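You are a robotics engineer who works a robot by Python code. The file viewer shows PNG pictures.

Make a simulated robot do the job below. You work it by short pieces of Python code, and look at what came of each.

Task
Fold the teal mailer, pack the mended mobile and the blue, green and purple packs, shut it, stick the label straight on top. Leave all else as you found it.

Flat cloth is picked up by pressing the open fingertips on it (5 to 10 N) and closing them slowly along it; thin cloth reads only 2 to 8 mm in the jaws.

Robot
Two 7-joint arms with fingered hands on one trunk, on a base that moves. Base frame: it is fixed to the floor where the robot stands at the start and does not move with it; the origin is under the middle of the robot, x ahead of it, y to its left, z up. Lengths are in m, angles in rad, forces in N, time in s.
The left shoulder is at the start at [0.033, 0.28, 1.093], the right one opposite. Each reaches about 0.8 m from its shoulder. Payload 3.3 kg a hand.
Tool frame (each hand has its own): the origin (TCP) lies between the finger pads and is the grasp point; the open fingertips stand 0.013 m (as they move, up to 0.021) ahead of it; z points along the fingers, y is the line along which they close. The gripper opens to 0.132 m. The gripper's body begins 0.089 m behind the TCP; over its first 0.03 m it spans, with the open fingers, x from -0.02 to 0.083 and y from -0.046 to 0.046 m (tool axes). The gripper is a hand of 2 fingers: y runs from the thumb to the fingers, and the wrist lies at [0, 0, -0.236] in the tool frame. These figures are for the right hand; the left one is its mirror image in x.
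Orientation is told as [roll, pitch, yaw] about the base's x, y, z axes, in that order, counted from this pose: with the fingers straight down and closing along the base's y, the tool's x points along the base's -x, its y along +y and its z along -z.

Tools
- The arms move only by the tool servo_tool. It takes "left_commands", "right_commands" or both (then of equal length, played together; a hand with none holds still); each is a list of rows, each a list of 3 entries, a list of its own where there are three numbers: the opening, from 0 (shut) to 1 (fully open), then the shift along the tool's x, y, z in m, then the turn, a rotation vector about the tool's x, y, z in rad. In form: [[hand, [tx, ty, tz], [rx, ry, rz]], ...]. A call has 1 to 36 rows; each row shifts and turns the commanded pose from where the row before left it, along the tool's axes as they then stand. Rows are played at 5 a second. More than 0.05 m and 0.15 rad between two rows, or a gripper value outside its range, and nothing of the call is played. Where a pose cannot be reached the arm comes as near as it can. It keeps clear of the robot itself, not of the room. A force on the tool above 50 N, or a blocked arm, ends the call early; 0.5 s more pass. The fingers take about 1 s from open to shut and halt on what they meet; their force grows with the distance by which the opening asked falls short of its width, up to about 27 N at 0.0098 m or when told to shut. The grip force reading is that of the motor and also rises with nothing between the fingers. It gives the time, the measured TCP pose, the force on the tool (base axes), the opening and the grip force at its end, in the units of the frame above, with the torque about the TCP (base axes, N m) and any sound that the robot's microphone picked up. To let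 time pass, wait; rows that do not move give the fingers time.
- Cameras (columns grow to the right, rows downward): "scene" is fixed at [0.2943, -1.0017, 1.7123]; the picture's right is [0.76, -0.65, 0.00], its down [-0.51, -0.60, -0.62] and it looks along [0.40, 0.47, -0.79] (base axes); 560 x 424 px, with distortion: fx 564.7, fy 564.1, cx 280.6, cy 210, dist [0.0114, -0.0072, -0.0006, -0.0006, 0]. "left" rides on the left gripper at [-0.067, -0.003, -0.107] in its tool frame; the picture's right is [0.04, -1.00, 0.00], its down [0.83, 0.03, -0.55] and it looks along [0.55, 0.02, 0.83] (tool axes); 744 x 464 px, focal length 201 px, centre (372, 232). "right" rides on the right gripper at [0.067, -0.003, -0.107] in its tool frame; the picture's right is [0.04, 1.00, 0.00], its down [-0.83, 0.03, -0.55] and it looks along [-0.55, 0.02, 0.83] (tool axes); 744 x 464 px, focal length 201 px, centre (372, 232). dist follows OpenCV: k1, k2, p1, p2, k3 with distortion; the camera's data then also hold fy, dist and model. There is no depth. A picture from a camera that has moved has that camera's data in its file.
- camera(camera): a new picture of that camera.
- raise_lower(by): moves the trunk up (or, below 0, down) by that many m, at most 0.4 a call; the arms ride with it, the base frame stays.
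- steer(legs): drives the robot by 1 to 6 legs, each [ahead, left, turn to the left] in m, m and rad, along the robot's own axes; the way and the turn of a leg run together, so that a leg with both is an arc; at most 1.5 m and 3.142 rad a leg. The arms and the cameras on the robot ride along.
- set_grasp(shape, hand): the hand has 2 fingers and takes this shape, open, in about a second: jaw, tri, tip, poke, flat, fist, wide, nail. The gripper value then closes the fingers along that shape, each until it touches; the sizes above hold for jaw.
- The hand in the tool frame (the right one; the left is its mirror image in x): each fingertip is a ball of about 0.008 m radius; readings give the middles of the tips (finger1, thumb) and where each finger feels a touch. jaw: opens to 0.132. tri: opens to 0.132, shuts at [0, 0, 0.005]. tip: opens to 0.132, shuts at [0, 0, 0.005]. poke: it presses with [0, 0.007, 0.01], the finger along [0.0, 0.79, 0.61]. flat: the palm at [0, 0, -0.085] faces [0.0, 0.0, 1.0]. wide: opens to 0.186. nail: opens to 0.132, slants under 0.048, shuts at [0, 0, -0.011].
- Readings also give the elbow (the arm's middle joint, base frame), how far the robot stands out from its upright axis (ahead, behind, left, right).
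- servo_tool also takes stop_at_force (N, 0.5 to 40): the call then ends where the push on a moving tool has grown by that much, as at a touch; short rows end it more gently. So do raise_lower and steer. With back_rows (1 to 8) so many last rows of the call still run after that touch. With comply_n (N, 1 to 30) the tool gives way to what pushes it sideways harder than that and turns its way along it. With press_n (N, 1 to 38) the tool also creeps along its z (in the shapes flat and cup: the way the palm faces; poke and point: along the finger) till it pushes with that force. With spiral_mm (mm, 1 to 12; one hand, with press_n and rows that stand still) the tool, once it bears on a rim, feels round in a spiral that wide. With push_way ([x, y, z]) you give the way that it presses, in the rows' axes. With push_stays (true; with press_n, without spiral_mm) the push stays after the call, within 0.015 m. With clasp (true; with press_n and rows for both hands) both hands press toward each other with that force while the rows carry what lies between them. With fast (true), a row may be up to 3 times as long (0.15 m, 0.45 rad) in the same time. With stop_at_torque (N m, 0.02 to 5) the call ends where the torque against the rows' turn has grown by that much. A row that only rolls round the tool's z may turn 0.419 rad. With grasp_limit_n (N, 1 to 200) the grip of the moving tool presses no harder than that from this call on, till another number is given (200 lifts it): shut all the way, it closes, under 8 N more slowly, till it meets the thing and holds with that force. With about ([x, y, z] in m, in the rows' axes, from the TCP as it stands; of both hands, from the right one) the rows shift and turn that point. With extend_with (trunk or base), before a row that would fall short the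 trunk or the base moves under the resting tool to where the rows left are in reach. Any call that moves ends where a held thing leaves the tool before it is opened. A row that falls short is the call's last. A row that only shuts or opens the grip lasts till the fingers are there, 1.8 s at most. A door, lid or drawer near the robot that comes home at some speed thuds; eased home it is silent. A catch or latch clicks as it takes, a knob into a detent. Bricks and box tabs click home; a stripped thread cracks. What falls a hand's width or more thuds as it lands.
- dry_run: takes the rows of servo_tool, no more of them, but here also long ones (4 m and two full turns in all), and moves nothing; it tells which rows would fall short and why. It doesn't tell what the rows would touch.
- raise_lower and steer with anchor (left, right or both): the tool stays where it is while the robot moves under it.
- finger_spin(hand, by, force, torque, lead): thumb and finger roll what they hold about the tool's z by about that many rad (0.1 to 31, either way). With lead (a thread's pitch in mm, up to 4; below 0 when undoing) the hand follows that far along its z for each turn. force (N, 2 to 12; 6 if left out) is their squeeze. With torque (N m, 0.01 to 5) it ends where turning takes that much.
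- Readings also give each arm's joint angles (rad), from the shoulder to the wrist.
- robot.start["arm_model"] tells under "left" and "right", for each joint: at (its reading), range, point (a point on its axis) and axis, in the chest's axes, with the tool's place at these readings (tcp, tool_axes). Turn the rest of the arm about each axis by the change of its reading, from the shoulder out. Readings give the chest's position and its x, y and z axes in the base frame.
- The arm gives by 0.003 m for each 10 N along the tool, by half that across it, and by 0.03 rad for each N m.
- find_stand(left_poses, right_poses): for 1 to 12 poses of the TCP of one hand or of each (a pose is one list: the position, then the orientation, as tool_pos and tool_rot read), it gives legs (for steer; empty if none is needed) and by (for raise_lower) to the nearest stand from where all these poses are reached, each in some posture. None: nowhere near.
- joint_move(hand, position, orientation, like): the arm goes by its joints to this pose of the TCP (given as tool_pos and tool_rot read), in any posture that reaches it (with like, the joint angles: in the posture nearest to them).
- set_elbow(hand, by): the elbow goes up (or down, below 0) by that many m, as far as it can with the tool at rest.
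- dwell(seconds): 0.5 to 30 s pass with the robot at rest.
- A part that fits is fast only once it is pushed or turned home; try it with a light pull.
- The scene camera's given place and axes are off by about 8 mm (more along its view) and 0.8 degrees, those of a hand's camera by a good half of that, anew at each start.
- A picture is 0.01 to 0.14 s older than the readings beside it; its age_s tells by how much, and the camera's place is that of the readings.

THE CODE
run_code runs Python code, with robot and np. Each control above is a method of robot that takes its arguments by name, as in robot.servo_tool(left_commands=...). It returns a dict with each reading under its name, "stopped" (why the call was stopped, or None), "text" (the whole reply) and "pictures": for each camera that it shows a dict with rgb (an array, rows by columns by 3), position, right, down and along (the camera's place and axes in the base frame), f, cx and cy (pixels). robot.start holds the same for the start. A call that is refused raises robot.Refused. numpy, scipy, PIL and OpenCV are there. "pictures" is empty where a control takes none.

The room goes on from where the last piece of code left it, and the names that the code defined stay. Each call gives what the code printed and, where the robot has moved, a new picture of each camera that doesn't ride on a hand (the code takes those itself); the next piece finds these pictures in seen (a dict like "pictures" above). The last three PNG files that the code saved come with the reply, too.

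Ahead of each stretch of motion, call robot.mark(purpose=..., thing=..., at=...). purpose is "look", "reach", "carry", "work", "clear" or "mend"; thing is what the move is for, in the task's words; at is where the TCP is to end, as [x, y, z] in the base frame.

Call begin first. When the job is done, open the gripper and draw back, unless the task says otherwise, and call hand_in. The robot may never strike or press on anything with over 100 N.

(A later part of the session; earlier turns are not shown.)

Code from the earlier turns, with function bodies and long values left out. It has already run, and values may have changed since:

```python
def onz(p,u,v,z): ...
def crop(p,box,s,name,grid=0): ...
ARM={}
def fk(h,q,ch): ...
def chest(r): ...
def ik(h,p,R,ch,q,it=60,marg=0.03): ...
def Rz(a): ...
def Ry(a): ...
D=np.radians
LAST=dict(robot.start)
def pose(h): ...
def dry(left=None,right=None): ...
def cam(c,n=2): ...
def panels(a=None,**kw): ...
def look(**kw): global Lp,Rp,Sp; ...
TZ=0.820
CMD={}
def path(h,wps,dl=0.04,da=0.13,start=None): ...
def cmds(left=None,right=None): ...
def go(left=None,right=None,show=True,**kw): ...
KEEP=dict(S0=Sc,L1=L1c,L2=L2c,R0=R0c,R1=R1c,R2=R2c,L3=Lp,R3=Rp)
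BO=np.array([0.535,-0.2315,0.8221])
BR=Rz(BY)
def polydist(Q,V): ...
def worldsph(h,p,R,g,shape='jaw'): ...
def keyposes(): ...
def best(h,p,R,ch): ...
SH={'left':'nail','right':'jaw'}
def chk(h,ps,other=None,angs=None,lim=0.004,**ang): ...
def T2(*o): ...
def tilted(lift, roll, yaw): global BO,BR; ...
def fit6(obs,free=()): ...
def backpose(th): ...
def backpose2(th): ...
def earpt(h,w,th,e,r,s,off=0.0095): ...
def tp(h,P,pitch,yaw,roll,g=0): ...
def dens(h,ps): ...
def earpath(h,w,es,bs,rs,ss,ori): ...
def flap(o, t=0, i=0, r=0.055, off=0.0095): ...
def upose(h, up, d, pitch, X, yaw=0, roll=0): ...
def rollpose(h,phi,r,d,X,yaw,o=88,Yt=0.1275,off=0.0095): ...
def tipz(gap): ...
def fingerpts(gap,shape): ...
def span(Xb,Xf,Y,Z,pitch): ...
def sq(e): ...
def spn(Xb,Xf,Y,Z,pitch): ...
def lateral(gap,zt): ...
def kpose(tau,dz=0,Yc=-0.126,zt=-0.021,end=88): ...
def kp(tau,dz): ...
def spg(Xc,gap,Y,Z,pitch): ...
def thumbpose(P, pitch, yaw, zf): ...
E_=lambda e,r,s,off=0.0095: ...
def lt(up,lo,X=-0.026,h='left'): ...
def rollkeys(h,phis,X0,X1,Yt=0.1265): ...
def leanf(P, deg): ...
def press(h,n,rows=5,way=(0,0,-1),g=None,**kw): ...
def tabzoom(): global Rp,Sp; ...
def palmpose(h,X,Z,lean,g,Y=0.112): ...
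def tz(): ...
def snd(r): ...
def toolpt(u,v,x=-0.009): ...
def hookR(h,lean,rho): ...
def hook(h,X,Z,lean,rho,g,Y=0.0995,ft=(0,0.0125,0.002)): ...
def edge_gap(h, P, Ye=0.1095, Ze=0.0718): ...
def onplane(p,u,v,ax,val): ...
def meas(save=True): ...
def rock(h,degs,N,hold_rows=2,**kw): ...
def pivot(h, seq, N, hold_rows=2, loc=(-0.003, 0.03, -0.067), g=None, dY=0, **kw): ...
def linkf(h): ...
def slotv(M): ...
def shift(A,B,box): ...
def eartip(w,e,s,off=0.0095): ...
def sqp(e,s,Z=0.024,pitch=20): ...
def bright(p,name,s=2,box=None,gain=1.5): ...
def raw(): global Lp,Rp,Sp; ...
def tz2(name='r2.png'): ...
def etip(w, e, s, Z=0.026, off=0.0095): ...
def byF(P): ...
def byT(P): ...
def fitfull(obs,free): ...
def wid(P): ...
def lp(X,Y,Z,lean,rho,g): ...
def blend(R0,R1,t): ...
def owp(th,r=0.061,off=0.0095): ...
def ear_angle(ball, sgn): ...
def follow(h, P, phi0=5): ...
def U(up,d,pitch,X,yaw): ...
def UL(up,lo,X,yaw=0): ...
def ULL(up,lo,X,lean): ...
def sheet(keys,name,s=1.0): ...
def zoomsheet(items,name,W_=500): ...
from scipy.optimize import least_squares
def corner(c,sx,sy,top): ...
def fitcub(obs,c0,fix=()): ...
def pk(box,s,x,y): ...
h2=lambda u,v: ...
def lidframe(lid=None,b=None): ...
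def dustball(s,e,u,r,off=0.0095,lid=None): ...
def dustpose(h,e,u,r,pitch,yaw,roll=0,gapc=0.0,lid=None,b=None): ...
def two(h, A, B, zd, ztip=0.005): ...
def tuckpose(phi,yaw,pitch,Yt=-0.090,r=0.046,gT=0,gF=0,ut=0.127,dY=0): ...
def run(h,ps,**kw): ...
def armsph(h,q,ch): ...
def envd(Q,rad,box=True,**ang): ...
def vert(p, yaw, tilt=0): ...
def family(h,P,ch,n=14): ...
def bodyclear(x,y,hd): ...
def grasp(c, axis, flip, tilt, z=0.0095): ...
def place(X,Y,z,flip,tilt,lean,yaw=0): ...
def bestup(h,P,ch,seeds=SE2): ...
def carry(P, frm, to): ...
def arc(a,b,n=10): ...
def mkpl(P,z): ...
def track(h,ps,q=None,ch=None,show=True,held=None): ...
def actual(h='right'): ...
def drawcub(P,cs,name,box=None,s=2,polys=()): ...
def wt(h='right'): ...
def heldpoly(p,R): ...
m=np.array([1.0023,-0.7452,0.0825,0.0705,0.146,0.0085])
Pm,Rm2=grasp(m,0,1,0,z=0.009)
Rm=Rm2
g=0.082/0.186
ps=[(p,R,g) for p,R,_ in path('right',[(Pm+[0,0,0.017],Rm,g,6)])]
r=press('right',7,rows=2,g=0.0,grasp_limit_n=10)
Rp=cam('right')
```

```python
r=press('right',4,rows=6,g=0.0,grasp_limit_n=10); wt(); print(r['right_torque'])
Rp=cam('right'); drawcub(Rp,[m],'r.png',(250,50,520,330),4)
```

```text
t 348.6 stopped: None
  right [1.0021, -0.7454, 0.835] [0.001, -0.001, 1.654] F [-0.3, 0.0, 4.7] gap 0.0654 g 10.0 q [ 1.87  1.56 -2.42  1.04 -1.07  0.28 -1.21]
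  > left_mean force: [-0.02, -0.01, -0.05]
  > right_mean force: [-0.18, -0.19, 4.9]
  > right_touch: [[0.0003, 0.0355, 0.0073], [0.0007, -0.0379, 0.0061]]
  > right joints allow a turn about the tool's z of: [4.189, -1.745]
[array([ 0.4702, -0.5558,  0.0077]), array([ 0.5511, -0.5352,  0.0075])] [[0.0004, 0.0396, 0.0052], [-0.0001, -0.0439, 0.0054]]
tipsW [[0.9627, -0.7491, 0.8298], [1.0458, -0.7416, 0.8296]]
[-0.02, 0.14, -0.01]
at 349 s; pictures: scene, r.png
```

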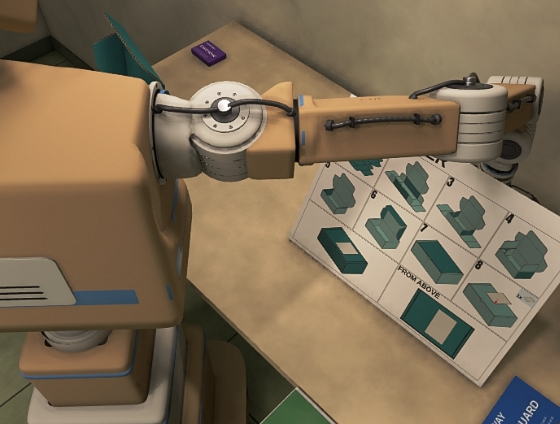

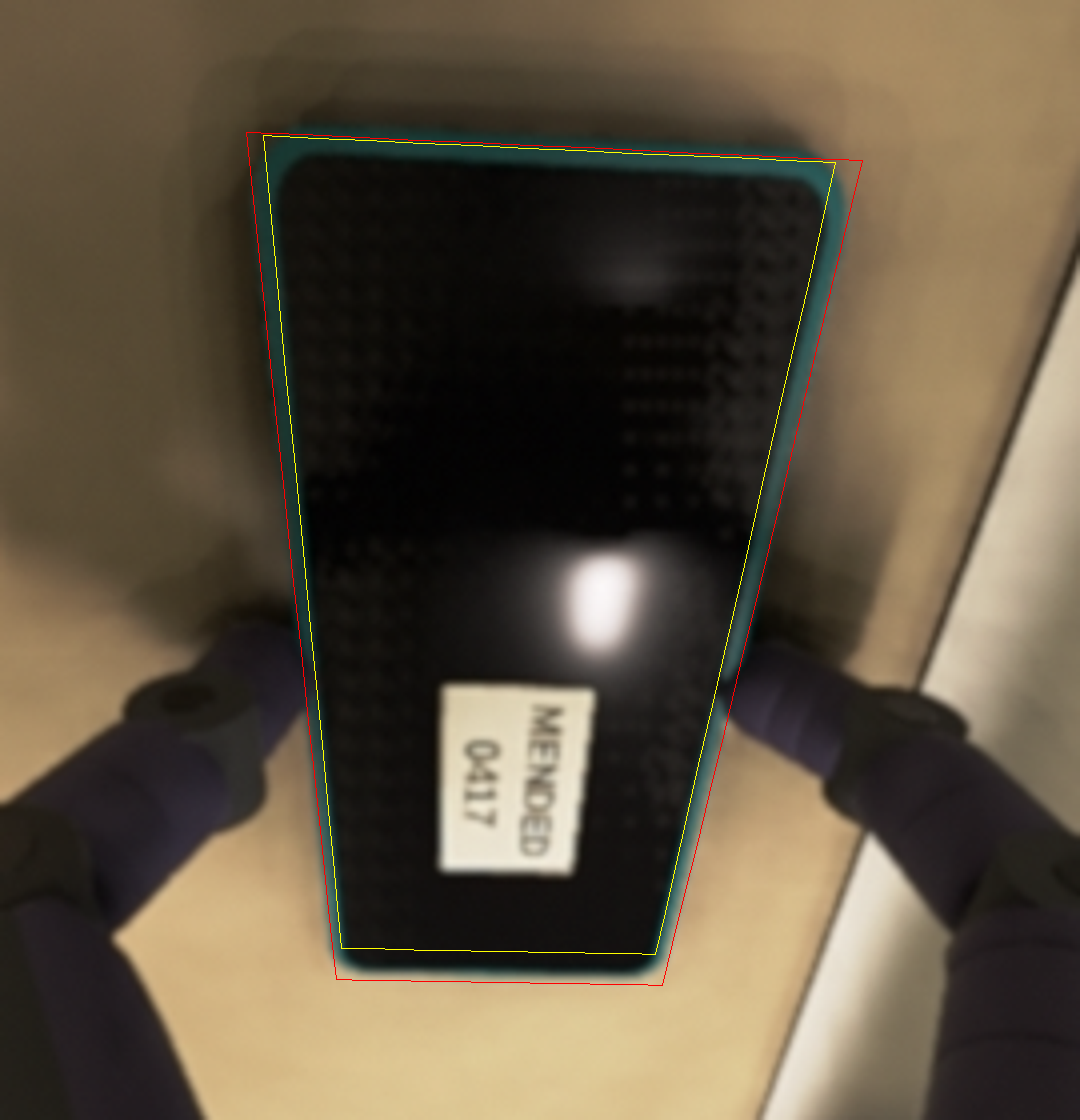

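```python
robot.mark(purpose='carry',thing='mended mobile',at=[0.59,-0.127,0.84])
p0,R0=pose('right'); mm=m.copy(); mm[0]+=0.001
HELD=np.array([R0.T@(corner(mm,sx,sy,t)-p0) for sx in(-1,1) for sy in(-1,1) for t in(0,1)])
p0=CMD['right'][0]
r=go(right=path('right',[(p0+[0,0,0.003],Rm,0,1),(p0+[0,0,0.008],Rm,0,1),(p0+[0.001,0.002,0.014],Rm,0,1),(None,None,0,1),(None,None,0,1),(None,None,0,1)])); actual(); wt(); print(r['right_torque'])
Rp=cam('right'); drawcub(Rp,[],'r.png',(250,50,520,330),4,polys=heldpoly(*pose('right')))
```

```text
t 349.9 stopped: None
  right [1.0034, -0.7441, 0.846] [-0.002, 0.0, 1.651] F [-0.3, 0.3, -1.6] gap 0.0656 g 10.0 q [ 1.92  1.59 -2.36  1.04 -1.17  0.22 -1.25]
  > left_mean force: [0.02, -0.19, -0.13]
  > right_mean force: [0.11, -0.15, -1.19]
  > right_touch: [[0.0003, 0.0353, 0.0055], [0.0004, -0.0356, 0.0043]]
  > right joints allow a turn about the tool's z of: [4.189, -1.745]
  err right [ 0.0011  0.0004 -0.0013] 0.003 tips [array([ 0.4713, -0.5542,  0.0186]), array([ 0.5502, -0.5351,  0.0187])]
elbow [0.8101, -0.759, 1.2258] arm {'card': 0.052, 'wall': 0.073, 'table': 0.159, 'box': 0.341} hand {'card': 0.038, 'wall': 0.087, 'table': 0.013, 'box': 0.557} chest [0.34, -0.4361, 1.2376]
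tipsW [[0.964, -0.7477, 0.8407], [1.0449, -0.7415, 0.8408]]
[-0.01, -0.01, 0.0]
at 350 s; pictures: scene, r.png
```

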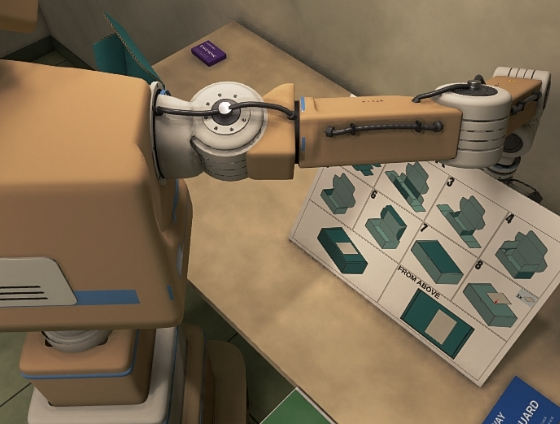

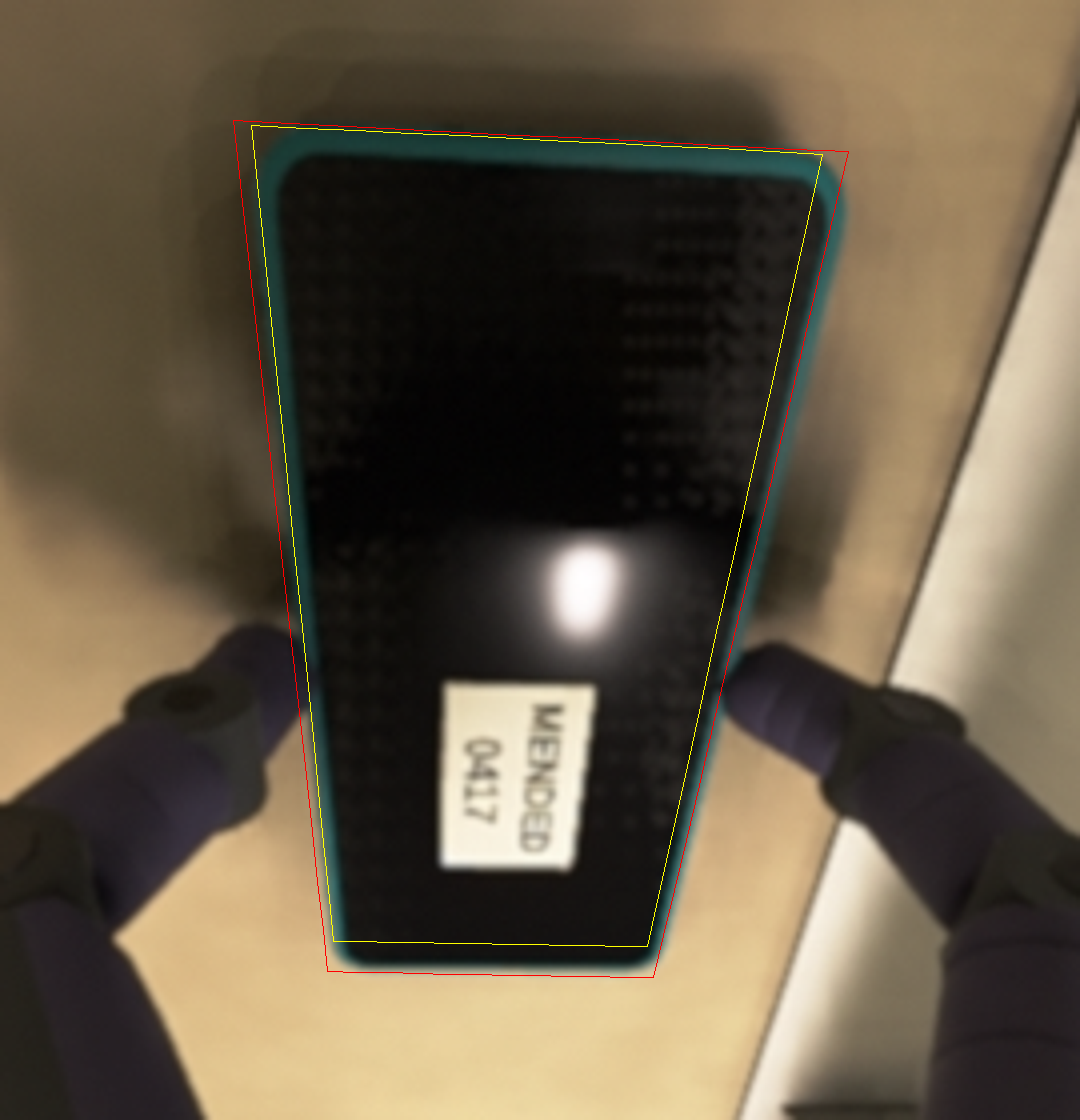

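```python
def heldpts(p,R):
    c=HELD; P=[c[0]+(c[4]-c[0])*a+(c[2]-c[0])*b+(c[1]-c[0])*t for a in np.linspace(0,1,7) for b in np.linspace(0,1,9) for t in (0,1)]
    return p+np.array(P)@R.T
def chkheld(ps,lim=0.012):
    for i,(p,R,g) in enumerate(ps):
        Q=heldpts(p,R); Qb=(Q-BO)@BR; o={}
        for k,V in panels().items():
            if len(V)<3 or k[0]=='e': continue
            d=polydist(Qb,V).min()
            if d<lim: o[k]=round(float(d),3)
        e=envd(Q,np.zeros(len(Q)),box=False); o.update({k:round(float(v),3) for k,v in e.items() if v<0.02})
        if o: print('  held',i,o)
def yawR(R,a): return Rz(D(a))@R
def boxP(X,Y,z,lean,flip=0,tilt=0,yaw=0): return place(X,Y,z,flip,tilt,lean,yaw)
gh=0.066/0.186
def gset(ps,g): return [(p,R,g) for p,R,_ in ps]
wp=[((1.003,-0.715,0.866),Rm),((0.998,-0.53,0.876),yawR(Rm,8)),((0.965,-0.455,0.88),yawR(Rm,25)),((0.90,-0.405,0.884),yawR(Rm,52)),((0.78,-0.375,0.895),yawR(Rm,92)),((0.64,-0.365,0.915),yawR(Rm,132)),boxP(-0.05,-0.205,0.10,3,yaw=-6)]
psA=path('right',[(p,R,0) for p,R in wp],dl=0.036,da=0.135)
wp2=[boxP(-0.058,-0.12,0.098,5),boxP(-0.05,-0.05,0.096,6),boxP(-0.028,-0.012,0.093,6),boxP(-0.006,0,0.075,6),boxP(0.003,0,0.045,5),boxP(0.004,0,0.02,4)]
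psB=path('right',[(p,R,0) for p,R in wp2],start=psA[-1],dl=0.036)
print(len(psA),len(psB)); SHk=SH['right']; SH['right']='jaw'
qs=track('right',gset(psA+psB,0.066/0.132)); chk('right',gset(psA+psB,0.066/0.132),lim=0.012); SH['right']=SHk
chkheld(psA+psB); dry(right=psA)
```

```text
30 10
0 [ 1.003 -0.715  0.866] e0.000 el [ 0.81 -0.76  1.23] m0.21 arm {'card': 0.063, 'wall': 0.069} hand {'card': 0.026, 'table': 0.033}
1 [ 1.002 -0.684  0.868] e0.000 el [ 0.82 -0.75  1.23] m0.23 arm {'card': 0.066, 'wall': 0.068} hand {'card': 0.028, 'table': 0.035}
2 [ 1.001 -0.653  0.869] e0.000 el [ 0.83 -0.73  1.24] m0.24 arm {'card': 0.069, 'wall': 0.068} hand {'card': 0.03, 'table': 0.036}
3 [ 1.    -0.622  0.871] e0.000 el [ 0.83 -0.72  1.24] m0.26 arm {'card': 0.072, 'wall': 0.067} hand {'card': 0.033, 'table': 0.038}
4 [ 1.    -0.592  0.873] e0.000 el [ 0.84 -0.7   1.25] m0.27 arm {'card': 0.076, 'wall': 0.067} hand {'card': 0.035, 'wall': 0.059, 'table': 0.04}
5 [ 0.999 -0.561  0.874] e0.000 el [ 0.85 -0.68  1.25] m0.28 arm {'card': 0.078, 'wall': 0.067} hand {'card': 0.037, 'wall': 0.057, 'table': 0.041}
6 [ 0.998 -0.53   0.876] e0.000 el [ 0.85 -0.65  1.25] m0.29 arm {'card': 0.08, 'wall': 0.066} hand {'card': 0.039, 'wall': 0.056, 'table': 0.043}
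7 [ 0.987 -0.505  0.877] e0.000 el [ 0.86 -0.64  1.26] m0.30 arm {'card': 0.072, 'wall': 0.077} hand {'card': 0.032, 'table': 0.044}
8 [ 0.976 -0.48   0.879] e0.000 el [ 0.86 -0.63  1.26] m0.31 arm {'card': 0.068} hand {'card': 0.028, 'table': 0.046}
9 [ 0.965 -0.455  0.88 ] e0.000 el [ 0.86 -0.61  1.26] m0.32 arm {'card': 0.069} hand {'card': 0.035, 'table': 0.047}
10 [ 0.949 -0.442  0.881] e0.000 el [ 0.86 -0.61  1.27] m0.32 arm {'card': 0.063} hand {'card': 0.035, 'table': 0.048}
11 [ 0.932 -0.43   0.882] e0.000 el [ 0.86 -0.6   1.27] m0.32 arm {'card': 0.061} hand {'card': 0.04, 'table': 0.049}
12 [ 0.916 -0.418  0.883] e0.000 el [ 0.86 -0.59  1.27] m0.33 arm {'card': 0.061} hand {'card': 0.048, 'table': 0.05}
13 [ 0.9   -0.405  0.884] e0.000 el [ 0.86 -0.58  1.27] m0.33 arm {'card': 0.065} hand {'card': 0.057, 'table': 0.051}
14 [ 0.88  -0.4    0.886] e0.000 el [ 0.86 -0.58  1.28] m0.33 arm {'card': 0.065} hand {'table': 0.053}
15 [ 0.86  -0.395  0.888] e0.000 el [ 0.86 -0.58  1.28] m0.34 arm {'card': 0.068} hand {'table': 0.055}
16 [ 0.84 -0.39  0.89] e0.000 el [ 0.86 -0.57  1.28] m0.34 arm {'card': 0.074} hand {'table': 0.057}
17 [ 0.82  -0.385  0.891] e0.000 el [ 0.85 -0.56  1.28] m0.35 arm {} hand {'table': 0.058}
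18 [ 0.8   -0.38   0.893] e0.000 el [ 0.85 -0.55  1.29] m0.35 arm {} hand {}
19 [ 0.78  -0.375  0.895] e0.000 el [ 0.85 -0.54  1.29] m0.36 arm {} hand {}
20 [ 0.757 -0.373  0.898] e0.000 el [ 0.85 -0.53  1.29] m0.35 arm {} hand {}
21 [ 0.733 -0.372  0.902] e0.000 el [ 0.84 -0.51  1.3 ] m0.30 arm {} hand {}
22 [ 0.71  -0.37   0.905] e0.000 el [ 0.84 -0.5   1.3 ] m0.25 arm {} hand {}
23 [ 0.687 -0.368  0.908] e0.000 el [ 0.83 -0.48  1.3 ] m0.20 arm {} hand {}
24 [ 0.663 -0.367  0.912] e0.000 el [ 0.82 -0.46  1.31] m0.15 arm {} hand {}
25 [ 0.64  -0.365  0.915] e0.000 el [ 0.8  -0.44  1.31] m0.12 arm {} hand {'box': 0.055}
26 [ 0.606 -0.354  0.918] e0.000 el [ 0.77 -0.4   1.31] m0.13 arm {'box': 0.073} hand {'box': 0.036}
27 [ 0.572 -0.342  0.921] e0.000 el [ 0.74 -0.37  1.32] m0.17 arm {'box': 0.078} hand {'box': 0.027}
28 [ 0.539 -0.331  0.924] e0.000 el [ 0.7  -0.35  1.32] m0.23 arm {} hand {'box': 0.036}
29 [ 0.505 -0.32   0.927] e0.000 el [ 0.67 -0.34  1.32] m0.20 arm {} hand {}
30 [ 0.507 -0.291  0.926] e0.000 el [ 0.66 -0.33  1.32] m0.18 arm {} hand {'box': 0.058}
31 [ 0.508 -0.263  0.926] e0.000 el [ 0.65 -0.33  1.32] m0.15 arm {} hand {'box': 0.037}
32 [ 0.51  -0.235  0.925] e0.000 el [ 0.64 -0.33  1.32] m0.10 arm {} hand {'box': 0.023}
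33 [ 0.52  -0.201  0.924] e0.000 el [ 0.63 -0.32  1.31] m0.05 arm {'box': 0.077} hand {'box': 0.019}
34 [ 0.529 -0.167  0.923] e0.000 el [ 0.63 -0.31  1.27] m0.03 arm {'box': 0.075} hand {'box': 0.016}
35 [ 0.543 -0.15   0.922] e0.002 el [ 0.63 -0.31  1.26] m0.03 arm {'box': 0.062} hand {'box': 0.012}
36 [ 0.557 -0.133  0.92 ] e0.007 el [ 0.63 -0.31  1.26] m0.03 arm {'box': 0.048} hand {'box': 0.014}
37 [ 0.581 -0.124  0.902] e0.005 el [ 0.63 -0.31  1.24] m0.03 arm {'box': 0.027} hand {'box': 0.023}
38 [ 0.59  -0.126  0.872] e0.002 el [ 0.63 -0.31  1.21] m0.03 arm {'box': 0.016} hand {'table': 0.036, 'box': 0.016}
39 [ 0.591 -0.126  0.847] e0.002 el [ 0.63 -0.31  1.19] m0.03 arm {'box': 0.009} hand {'table': 0.011, 'box': 0.011}
   right 8 card:Fmid28
   right 35 f:Ttip11
   right 39 base:Ttip8 f:Tmid10 b:Fmid11 lid:Fmid11 table:Ttip11
  held 35 {'tR': 0.011}
  held 39 {'base': 0.007, 'table': 0.01}
DRY 30 every row is in reach
right fingertips at the last pose, as now bent (base frame): [[0.545, -0.33, 0.924], [0.466, -0.309, 0.92]]
at 350 s; pictures: scene
```

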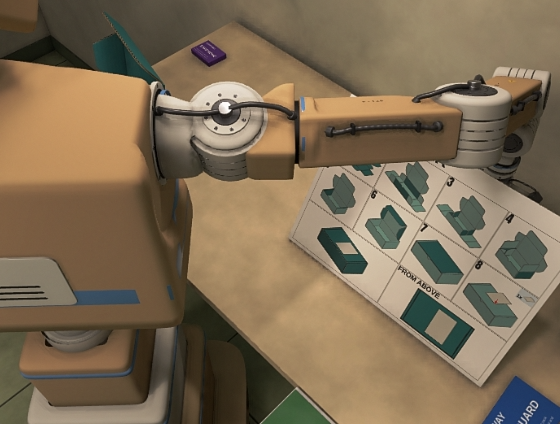

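```python
def swivel(h,P,ch,q0,n=8,step=0.12):
    q,e=ik(h,P[0],P[1],ch,q0,80); out=[]
    if e>1e-3: return [(None,round(e,4),np.round(q,2))]
    lim=ARM[h]['lim']; qs=[q]
    for sg in (1,-1):
        qq=q.copy(); prev=None
        for k in range(n):
            P_,R_,pts,axs=fk(h,qq,ch); J=np.vstack([np.cross(axs,P_-pts).T,axs.T]); nv=np.linalg.svd(J)[2][-1]
            nv=nv*(sg*np.sign(nv[0]) if prev is None else np.sign(nv@prev)); prev=nv
            q2=qq+nv*step
            if (q2<lim[:,0]).any() or (q2>lim[:,1]).any(): break
            qq,e=ik(h,P[0],P[1],ch,q2,20,marg=0.0)
            if e>1e-3: break
            qs=qs+[qq] if sg==1 else [qq]+qs
    for q in qs:
        A,pts=armsph(h,q,ch); d=envd(A[:,:3],A[:,3]); out.append((round(float(min(d.values())),3),np.round(pts[3],2),np.round(q,2)))
    return out
ch=chest(LAST)
for dz in (0,-0.05):
  for tilt,lean in ((0,4),(0,8),(-10,4),(-10,8),(8,6),(-15,6)):
    o=swivel('right',boxP(0.004,0,0.012,lean,tilt=tilt),(ch[0]+[0,0,dz],ch[1]),qs[-1],n=14)
    print(dz,tilt,lean,[x[0] for x in o]); print('     ',o[0][1:],o[-1][1:])
```

```text
0 0 4 [None]
      (np.float64(0.0027), array([ 1.39, -0.37, -1.71,  0.66, -1.41, -0.12, -2.61])) (np.float64(0.0027), array([ 1.39, -0.37, -1.71,  0.66, -1.41, -0.12, -2.61]))
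0 0 8 [None]
      (np.float64(0.0094), array([ 1.39, -0.37, -1.71,  0.73, -1.44, -0.19, -2.55])) (np.float64(0.0094), array([ 1.39, -0.37, -1.71,  0.73, -1.44, -0.19, -2.55]))
0 -10 4 [0.001, 0.006, 0.009, 0.009, 0.009, 0.008, 0.008, 0.007, 0.007, 0.006, 0.006, 0.005, 0.005, 0.005, 0.004]
      (array([ 0.68, -0.34,  1.15]), array([ 1.26, -0.17, -1.47,  1.08, -1.46, -0.53, -2.48])) (array([ 0.64, -0.31,  1.27]), array([ 1.79, -0.37, -2.42,  1.35, -0.71,  0.18, -1.86]))
0 -10 8 [0.013, 0.018, 0.022, 0.025, 0.024, 0.023, 0.023, 0.022, 0.022, 0.022, 0.021, 0.021]
      (array([ 0.66, -0.33,  1.16]), array([ 1.31, -0.23, -1.58,  1.05, -1.45, -0.49, -2.41])) (array([ 0.63, -0.31,  1.25]), array([ 1.72, -0.39, -2.32,  1.28, -0.89,  0.12, -1.93]))
0 8 6 [None]
      (np.float64(0.0302), array([ 1.45, -0.37, -1.86,  0.71, -1.4 ,  0.08, -2.54])) (np.float64(0.0302), array([ 1.45, -0.37, -1.86,  0.71, -1.4 ,  0.08, -2.54]))
0 -15 6 [0.001, 0.005, 0.009, 0.013, 0.017, 0.016, 0.016, 0.015, 0.015, 0.015, 0.014, 0.014, 0.013, 0.013, 0.013]
      (array([ 0.68, -0.35,  1.14]), array([ 1.23, -0.13, -1.48,  1.23, -1.45, -0.64, -2.39])) (array([ 0.63, -0.31,  1.28]), array([ 1.81, -0.39, -2.43,  1.45, -0.69,  0.03, -1.78]))
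-0.05 0 4 [0.01, 0.009, 0.009, 0.008, 0.007, 0.007, 0.006, 0.005]
      (array([ 0.63, -0.31,  1.18]), array([ 1.57, -0.36, -1.81,  0.82, -1.43,  0.09, -2.47])) (array([ 0.62, -0.31,  1.22]), array([ 1.78, -0.4 , -2.24,  1.06, -1.04,  0.47, -2.13]))
-0.05 0 8 [None]
      (np.float64(0.0063), array([ 1.58, -0.37, -1.84,  0.88, -1.44,  0.06, -2.4 ])) (np.float64(0.0063), array([ 1.58, -0.37, -1.84,  0.88, -1.44,  0.06, -2.4 ]))
-0.05 -10 4 [0.008, 0.008, 0.007, 0.007, 0.007, 0.006, 0.006, 0.005, 0.005, 0.005, 0.004, 0.004, 0.004, 0.004]
      (array([ 0.69, -0.33,  1.16]), array([ 1.49, -0.16, -1.63,  1.24, -1.44, -0.25, -2.27])) (array([ 0.62, -0.32,  1.27]), array([ 2.  , -0.4 , -2.46,  1.47, -0.58,  0.29, -1.73]))
-0.05 -10 8 [0.02, 0.023, 0.023, 0.022, 0.022, 0.022, 0.021, 0.021, 0.021, 0.02, 0.02]
      (array([ 0.67, -0.32,  1.17]), array([ 1.53, -0.23, -1.72,  1.21, -1.43, -0.23, -2.22])) (array([ 0.62, -0.32,  1.26]), array([ 1.93, -0.4 , -2.35,  1.41, -0.8 ,  0.24, -1.82]))
-0.05 8 6 [None]
      (np.float64(0.026), array([ 1.6 , -0.37, -1.9 ,  0.8 , -1.43,  0.23, -2.47])) (np.float64(0.026), array([ 1.6 , -0.37, -1.9 ,  0.8 , -1.43,  0.23, -2.47]))
-0.05 -15 6 [0.011, 0.016, 0.015, 0.015, 0.015, 0.014, 0.014, 0.014, 0.013, 0.013, 0.013, 0.013, 0.012]
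      (array([ 0.69, -0.33,  1.15]), array([ 1.47, -0.13, -1.64,  1.37, -1.44, -0.38, -2.18])) (array([ 0.63, -0.32,  1.27]), array([ 1.99, -0.38, -2.4 ,  1.56, -0.65,  0.12, -1.71]))
at 350 s; pictures: none, as the robot has not moved
```

```python
def tl(R,a): return R@Ry(D(-a))
def check(ps,gap,lim=0.012,held=True,show=False):
    SHk=SH['right']; SH['right']='jaw'; P=gset(ps,gap/0.132) if gap is not None else [(p,R,g*0.186/0.132) for p,R,g in ps]
    q=np.array(LAST['right_joint angles']); ch=chest(LAST); o=[]
    for i,(p,R,g) in enumerate(P):
        q,e=ik('right',p,R,ch,q,40,marg=0.0); A,pts=armsph('right',q,ch); da=envd(A[:,:3],A[:,3]); k=min(da,key=da.get)
        if da[k]<0.04 or e>1e-3 or show: print('  arm',i,np.round(p,3),k,round(float(da[k]),3),'e%.3f'%e,np.round(q,2))
        Q,rad,N=worldsph('right',p,R,g,'jaw'); dh=envd(Q,rad)
        if min(dh['card'],dh['wall'])<0.025: print('  hand',i,{k:round(float(v),3) for k,v in dh.items()})
    chk('right',P,lim=lim); SH['right']=SHk
    if held: chkheld(ps,lim)
    return q
wp=[((1.003,-0.715,0.866),Rm),((1.0,-0.53,0.876),yawR(Rm,8)),((0.972,-0.452,0.882),yawR(Rm,25)),((0.905,-0.40,0.887),yawR(Rm,52)),((0.78,-0.378,0.90),yawR(tl(Rm,3),92)),((0.65,-0.372,0.92),yawR(tl(Rm,7),128)),boxP(-0.02,-0.225,0.107,5,tilt=-10,yaw=-8)]
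psA=path('right',[(p,R,0) for p,R in wp],dl=0.038,da=0.14)
wp2=[boxP(-0.046,-0.16,0.108,7,tilt=-11),boxP(-0.05,-0.10,0.108,7,tilt=-12),boxP(-0.044,-0.05,0.107,7,tilt=-12),boxP(-0.026,-0.012,0.103,7,tilt=-12),boxP(-0.006,0,0.08,7,tilt=-11),boxP(0.003,0,0.05,7,tilt=-10),boxP(0.005,0,0.03,7,tilt=-10)]
psB=path('right',[(p,R,0) for p,R in wp2],start=psA[-1],dl=0.036)
print(len(psA),len(psB)); check(psA+psB,0.066); dry(right=psA)
r=robot.dry_run(**cmds(right=psA[1::2]+psB)[1]); print(r['text'])
```

```text
29 11
  arm 37 [ 0.58  -0.125  0.907] box 0.033 e0.000 [ 1.86 -0.31 -2.11  1.4  -1.04  0.13 -1.93]
  arm 38 [ 0.589 -0.127  0.877] box 0.019 e0.000 [ 1.78 -0.32 -2.18  1.34 -1.    0.12 -1.97]
  arm 39 [ 0.591 -0.127  0.857] box 0.014 e0.000 [ 1.73 -0.33 -2.21  1.31 -0.97  0.09 -1.98]
   right 39 f:Tmid9
  held 34 {'f': 0.011, 'oR': 0.008, 'tR': 0.009}
  held 35 {'tR': 0.01, 'iR': 0.01}
  held 39 {'base': 0.003, 'table': 0.005}
DRY 29 right hand would fall short: row 28, 29 (row 28: the arm would meet the robot's body; short by 0.003 m and 0.017 rad; the last pose is in reach with the trunk moved by 0.15 m; with extend_with the robot looks for a place from which the rows are in reach)
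right fingertips at the last pose, as now bent (base frame): [[0.57, -0.356, 0.933], [0.492, -0.332, 0.925]]
right hand would fall short: row 15, 16 (row 15: the arm would meet the robot's body; short by 0.052 m and 0.209 rad; the last pose is in reach with the trunk moved by -0.05 m; with extend_with the robot looks for a place from which the rows are in reach)
right fingertips at the last pose, as now bent (base frame): [[0.632, -0.132, 0.858], [0.552, -0.119, 0.848]]
at 350 s; pictures: scene
```

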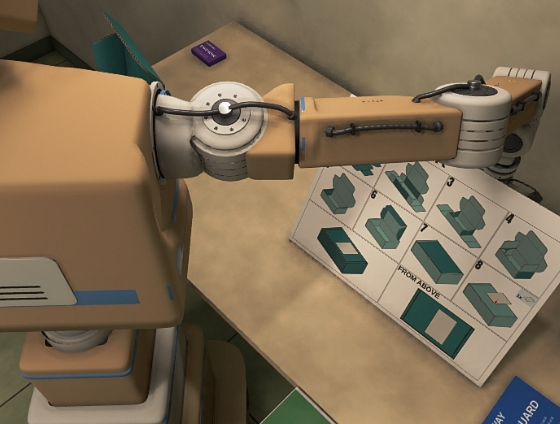

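```python
wp=[((1.003,-0.715,0.866),Rm),((1.0,-0.53,0.876),yawR(Rm,8)),((0.972,-0.452,0.882),yawR(Rm,25)),((0.905,-0.40,0.887),yawR(Rm,54)),((0.78,-0.378,0.90),yawR(Rm,98)),((0.66,-0.368,0.92),yawR(Rm,138)),boxP(0.005,-0.215,0.106,0,yaw=-10)]
psA=path('right',[(p,R,0) for p,R in wp],dl=0.038,da=0.14)
wp2=[boxP(-0.034,-0.175,0.108,4,tilt=-1),boxP(-0.048,-0.125,0.109,6,tilt=-4),boxP(-0.048,-0.085,0.110,7,tilt=-7),boxP(-0.042,-0.045,0.110,7,tilt=-10),boxP(-0.026,-0.010,0.105,8,tilt=-11),boxP(-0.008,0,0.08,8,tilt=-11),boxP(0.002,0,0.052,8,tilt=-10),boxP(0.005,0,0.033,8,tilt=-10)]
psB=path('right',[(p,R,0) for p,R in wp2],start=psA[-1],dl=0.036)
print(len(psA),len(psB)); check(psA+psB,0.066); dry(right=psA)
r=robot.dry_run(**cmds(right=psA[:16:2]+psA[16:]+psB)[1]); print(r['text'])
```

```text
27 13
  arm 37 [ 0.578 -0.125  0.907] box 0.038 e0.000 [ 1.88 -0.34 -2.15  1.4  -1.02  0.15 -1.9 ]
  arm 38 [ 0.588 -0.127  0.879] box 0.024 e0.000 [ 1.81 -0.35 -2.21  1.35 -0.98  0.14 -1.94]
  arm 39 [ 0.591 -0.127  0.86 ] box 0.018 e0.000 [ 1.76 -0.35 -2.24  1.31 -0.96  0.12 -1.95]
   right 39 f:Tmid9
  held 34 {'oR': 0.012}
  held 39 {'base': 0.006, 'table': 0.008}
DRY 27 every row is in reach
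right fingertips at the last pose, as now bent (base frame): [[0.596, -0.351, 0.928], [0.519, -0.324, 0.928]]
every row is in reach
right fingertips at the last pose, as now bent (base frame): [[0.632, -0.132, 0.862], [0.552, -0.119, 0.85]]
at 350 s; pictures: scene
```

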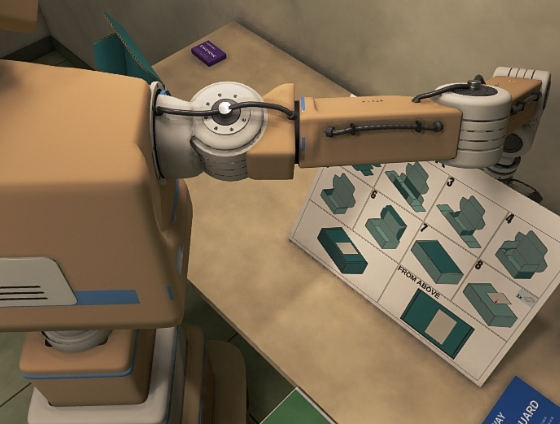

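```python
robot.mark(purpose='carry',thing='mended mobile',at=[0.591,-0.127,0.85])
r=go(right=psA); actual(); wt()
look(); drawcub(Rp,[],'r.png',polys=heldpoly(*pose('right'))+[BO+V@BR.T for k,V in panels().items() if k in('f','b','oR','oL','lid','dR','tk')])
```

```text
t 354.9 stopped: stopped in row 23 (right hand): the held thing left the tool; the commanded pose is now the measured one
  right [0.7281, -0.3735, 0.9093] [-0.003, 0.007, -2.609] F [0.4, -0.3, -0.3] gap 0.0249 g 0.1 q [ 1.85  0.71 -2.03  2.27 -1.23 -0.04 -1.26]
  > right joints allow a turn about the tool's z of: [4.189, -1.745]
  > stopped in row 23 (right hand): the held thing left the tool; the commanded pose is now the measured one
  err right [ 0.1704 -0.0349 -0.0238] 0.704 tips [array([ 0.1908, -0.2374,  0.0827]), array([ 0.1639, -0.203 ,  0.0819])]
elbow [0.8474, -0.521, 1.2852] arm {'card': 0.109, 'wall': 0.219, 'table': 0.221, 'box': 0.102} hand {'card': 0.118, 'wall': 0.303, 'table': 0.076, 'box': 0.097} chest [0.3391, -0.4336, 1.2354]
tipsW [[0.7376, -0.3903, 0.9048], [0.7165, -0.352, 0.904]]
at 356 s; pictures: scene, l.png, s.png, r.png
```

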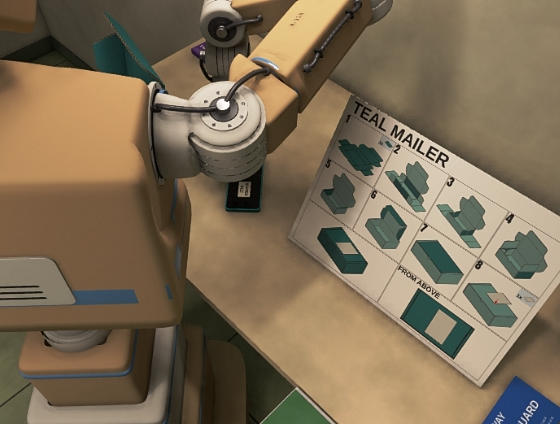

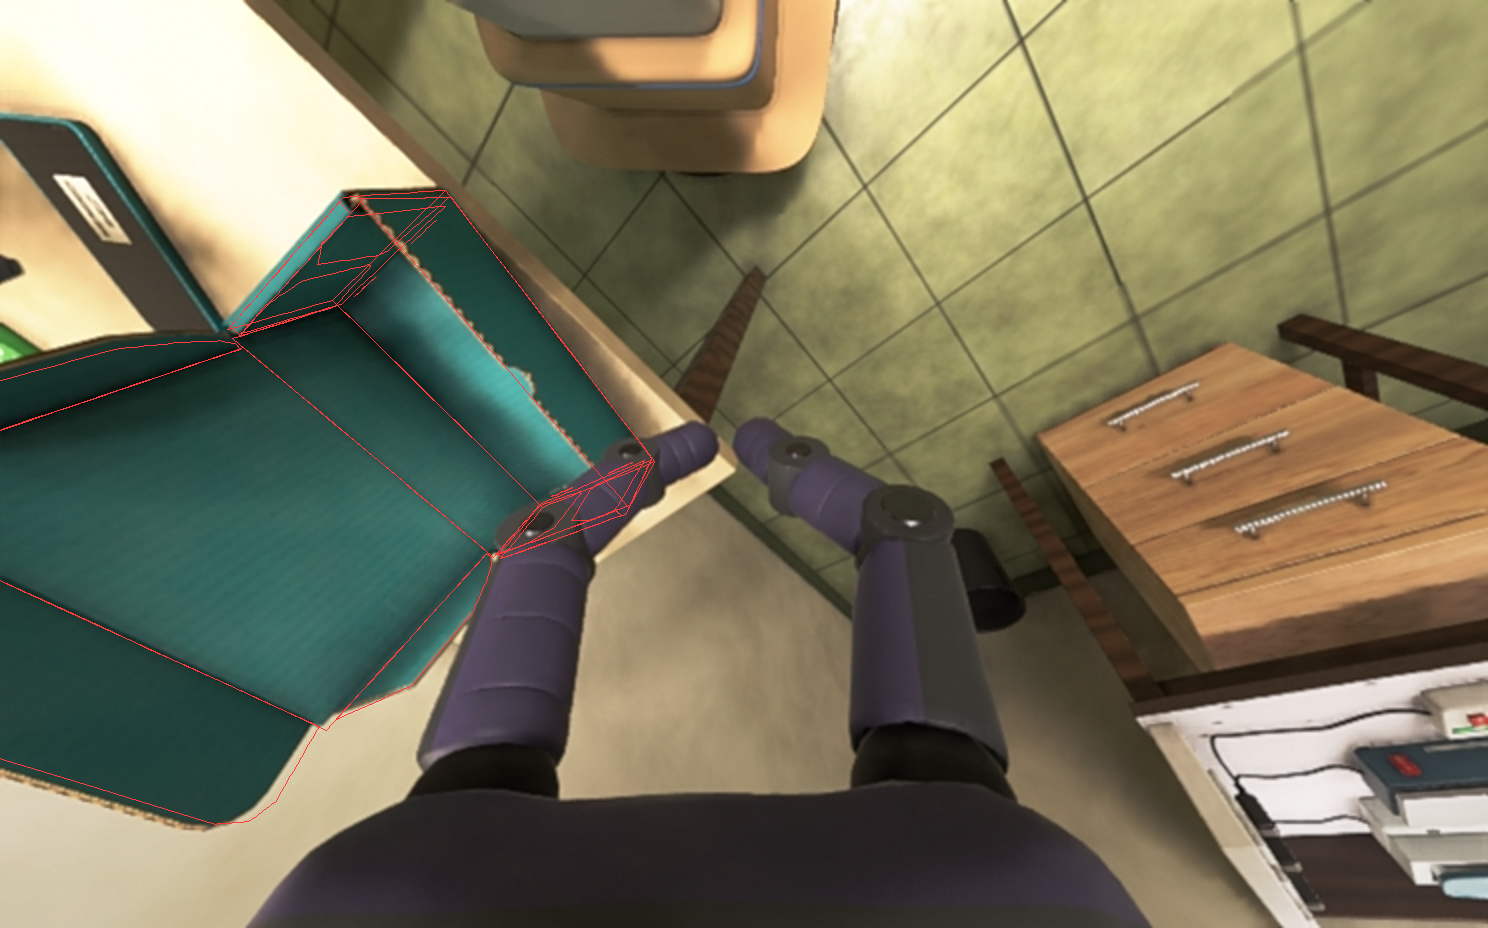

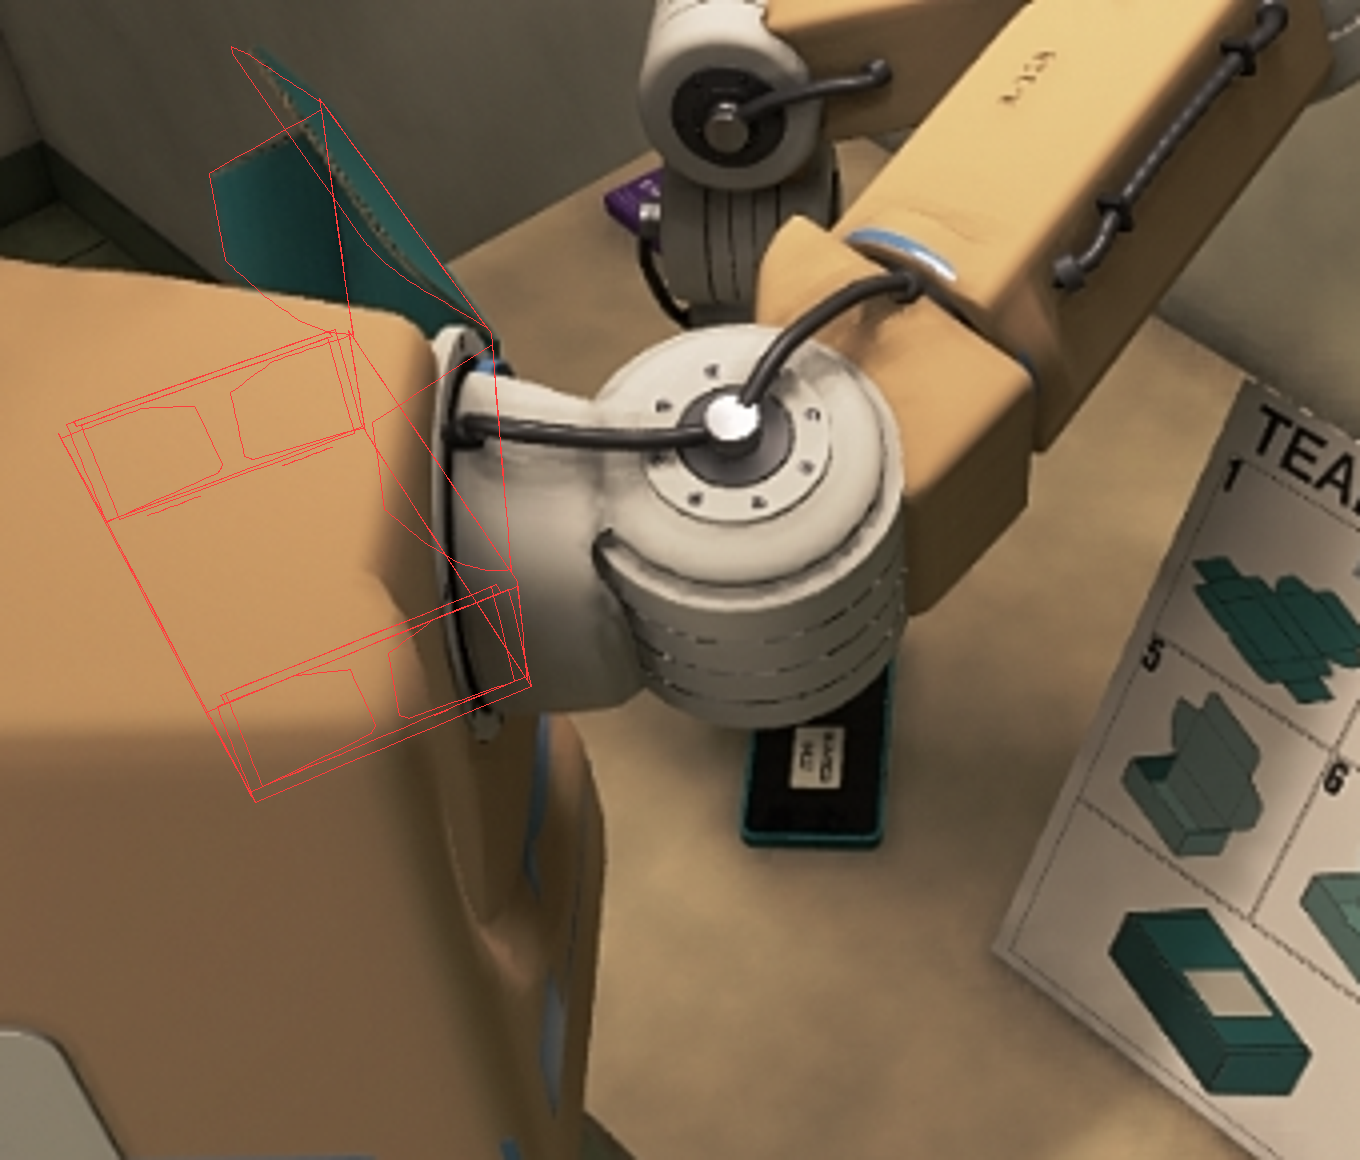

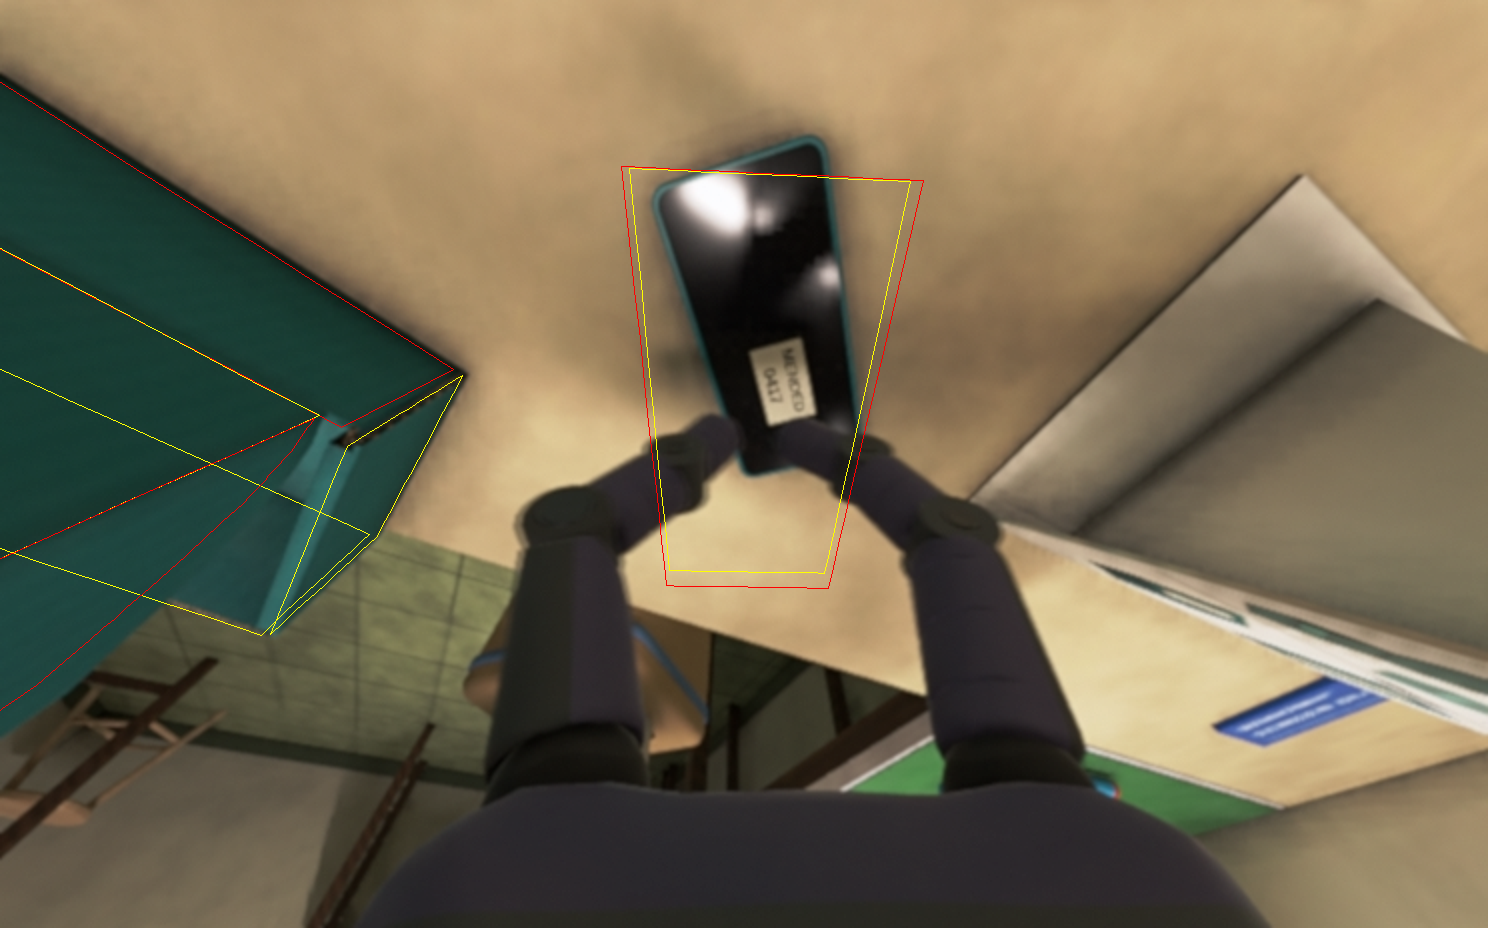

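```python
print(r['text'][-400:]); R12=Rp; KEEP['R12']=Rp
def fitrect(P,edges,c0,fixsize=True):
    # edges: list of (side, u, v); side in '+x','-x','+y','-y' on the top face
    pts=[(s,onz(P,u,v,TZ+c0[5])) for s,u,v in edges]
    def res(v):
        L=(c0[3],c0[4]) if fixsize else v[3:5]; o=[]
        for s,p in pts:
            l=Rz(-v[2])@(p-np.r_[v[0],v[1],0]); k=0 if s[1]=='x' else 1; o.append(l[k]-(1 if s[0]=='+' else -1)*L[k]/2)
        return np.array(o)
    o=least_squares(res,c0[:3] if fixsize else c0[:5]); c=np.array(c0,float); c[:len(o.x)]=o.x; print(np.round(c,4),np.round(o.fun*1000,1)); return c
c=onz(R12,385,160,TZ+0.009); print(c)
crop(R12,(310,55,445,250),6,'a.png',10)
```

```text
tool's z of: [4.189, -1.745]
trunk travel left (down, up): [-0.518, 0.243]
robot x, y, heading: [0.3363, -0.4429, 0.902]
stands out: [0.386, 0.308, 0.513, 0.522]
chest position: [0.3391, -0.4336, 1.2354]
chest axes: [[0.6228, 0.7821, -0.0195], [-0.7822, 0.623, 0.0008], [0.0128, 0.0148, 0.9998]]
stopped in row 23 (right hand): the held thing left the tool; the commanded pose is now the measured one
[ 0.7499 -0.368   0.829 ]
at 356 s; pictures: a.png
```

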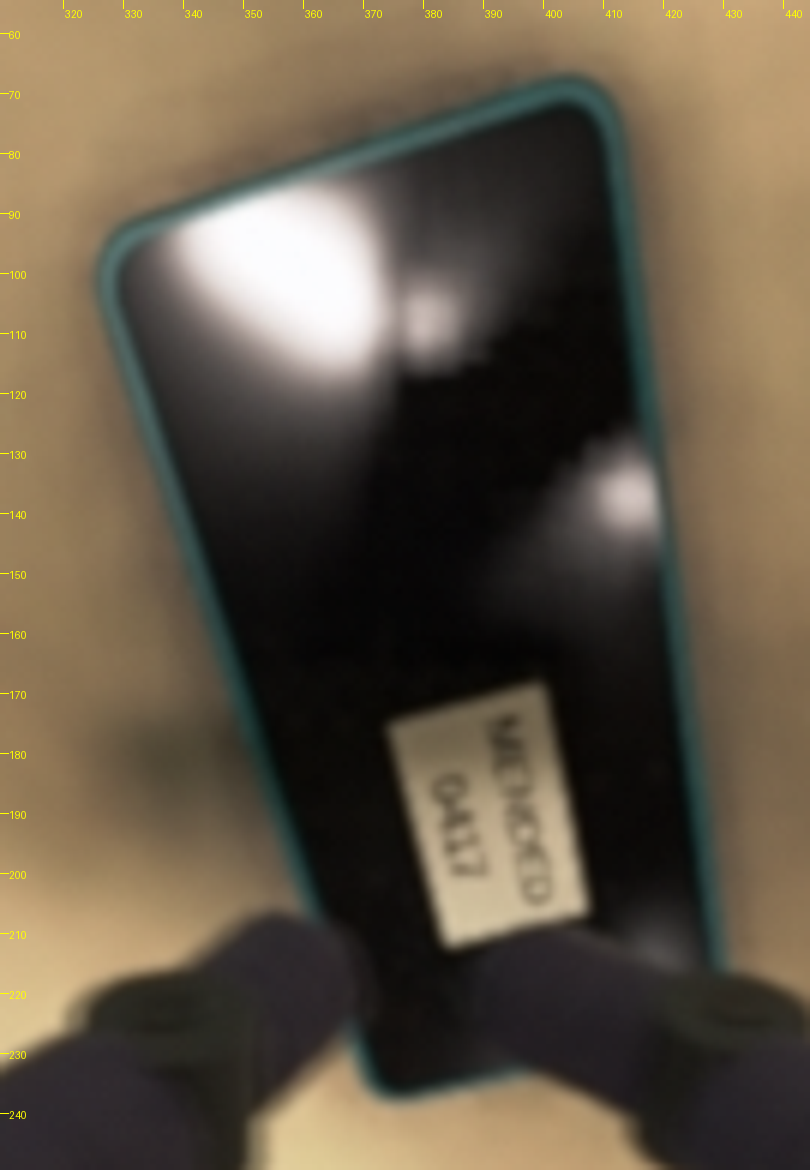

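```python
E=[('+x',328.5,115),('+x',345,165),('+x',359.5,205),('-x',415,90),('-x',422,150),('-x',429.5,210),('-y',345,87.5),('-y',390,70.5),('+y',385,236)]
m=fitrect(R12,E,[0.74,-0.37,2.4,0.0705,0.146,0.009],fixsize=False)
Pm,Rm=grasp(m,0,1,0,z=0.009); print(Pm,Rm,pose('right'))
g=0.082/0.186
ps=[(p,R,g) for p,R,_ in path('right',[(Pm+[0,0,0.035],Rm,g,4),(Pm+[0,0,0.016],Rm,g,2)])]
check(ps,0.082,held=False); dry(right=ps)
LP=boxP(-0.003,-0.212,0.018,0)
psL=path('right',[(Pm,Rm,g),(Pm+[0,0,0.009],Rm,0,1),((0.66,-0.372,0.845),blend(Rm,LP[1],0.6),0),(*LP,0)],start=ps[-1]); check(psL,0.066); dry(right=ps+psL)
```

```text
[ 0.7419 -0.3751  2.4066  0.0703  0.1435  0.009 ] [-0.   0.4 -0.4 -0.4  0.1  0.3  0.5 -0.5 -0. ]
[ 0.7419 -0.3751  0.834 ] [[ 0.6705  0.7419  0.    ]
 [ 0.7419 -0.6705  0.    ]
 [ 0.      0.     -1.    ]] (array([ 0.7281, -0.3735,  0.9093]), array([[ 0.8615,  0.5078,  0.0045],
       [ 0.5078, -0.8615,  0.0061],
       [ 0.007 , -0.003 , -1.    ]]))
DRY 6 every row is in reach
right fingertips at the last pose, as now bent (base frame): [[0.748, -0.38, 0.845], [0.733, -0.366, 0.846]]
   right 0 table:Ftip1
   right 1 table:Ftip10
   right 2 table:Ftip11
   right 3 table:Ftip11
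  held 0 {'table': 0.0}
  held 1 {'table': 0.008}
  held 2 {'table': 0.009}
  held 3 {'table': 0.009}
  held 4 {'table': 0.01}
  held 5 {'table': 0.01}
  held 6 {'table': 0.01}
  held 7 {'table': 0.01}
DRY 14 every row is in reach
right fingertips at the last pose, as now bent (base frame): [[0.559, -0.335, 0.839], [0.538, -0.332, 0.84]]
at 356 s; pictures: scene
```

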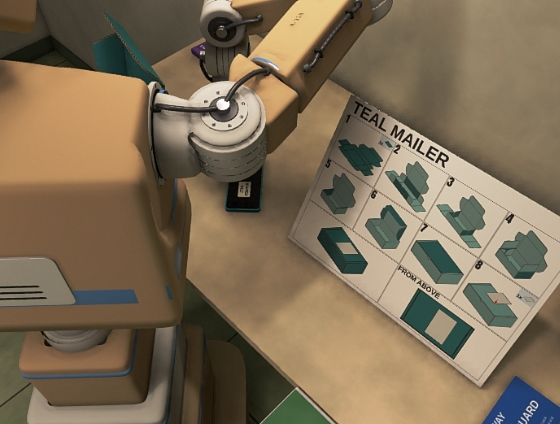

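```python
robot.mark(purpose='mend',thing='mended mobile',at=[round(float(v),3) for v in Pm])
r=run('right',ps); wt()
Rp=cam('right'); drawcub(Rp,[m],'r.png',(250,50,520,330),4)
```

```text
t 357.1 stopped: None
  right [0.7415, -0.375, 0.8497] [0.003, -0.001, -2.307] F [-0.3, 0.1, 1.3] gap 0.0801 g 0.0 q [ 1.69  0.71 -2.1   2.12 -1.14 -0.17 -1.73]
  > right joints allow a turn about the tool's z of: [4.712, -1.222]
  err right [-0.0004  0.0001 -0.0003] 0.003 tips [array([ 0.2332, -0.2483,  0.0227]), array([ 0.1513, -0.195 ,  0.024 ])]
tipsW [[0.7777, -0.4078, 0.8448], [0.7053, -0.3421, 0.8461]]
at 357 s; pictures: scene, r.png
```

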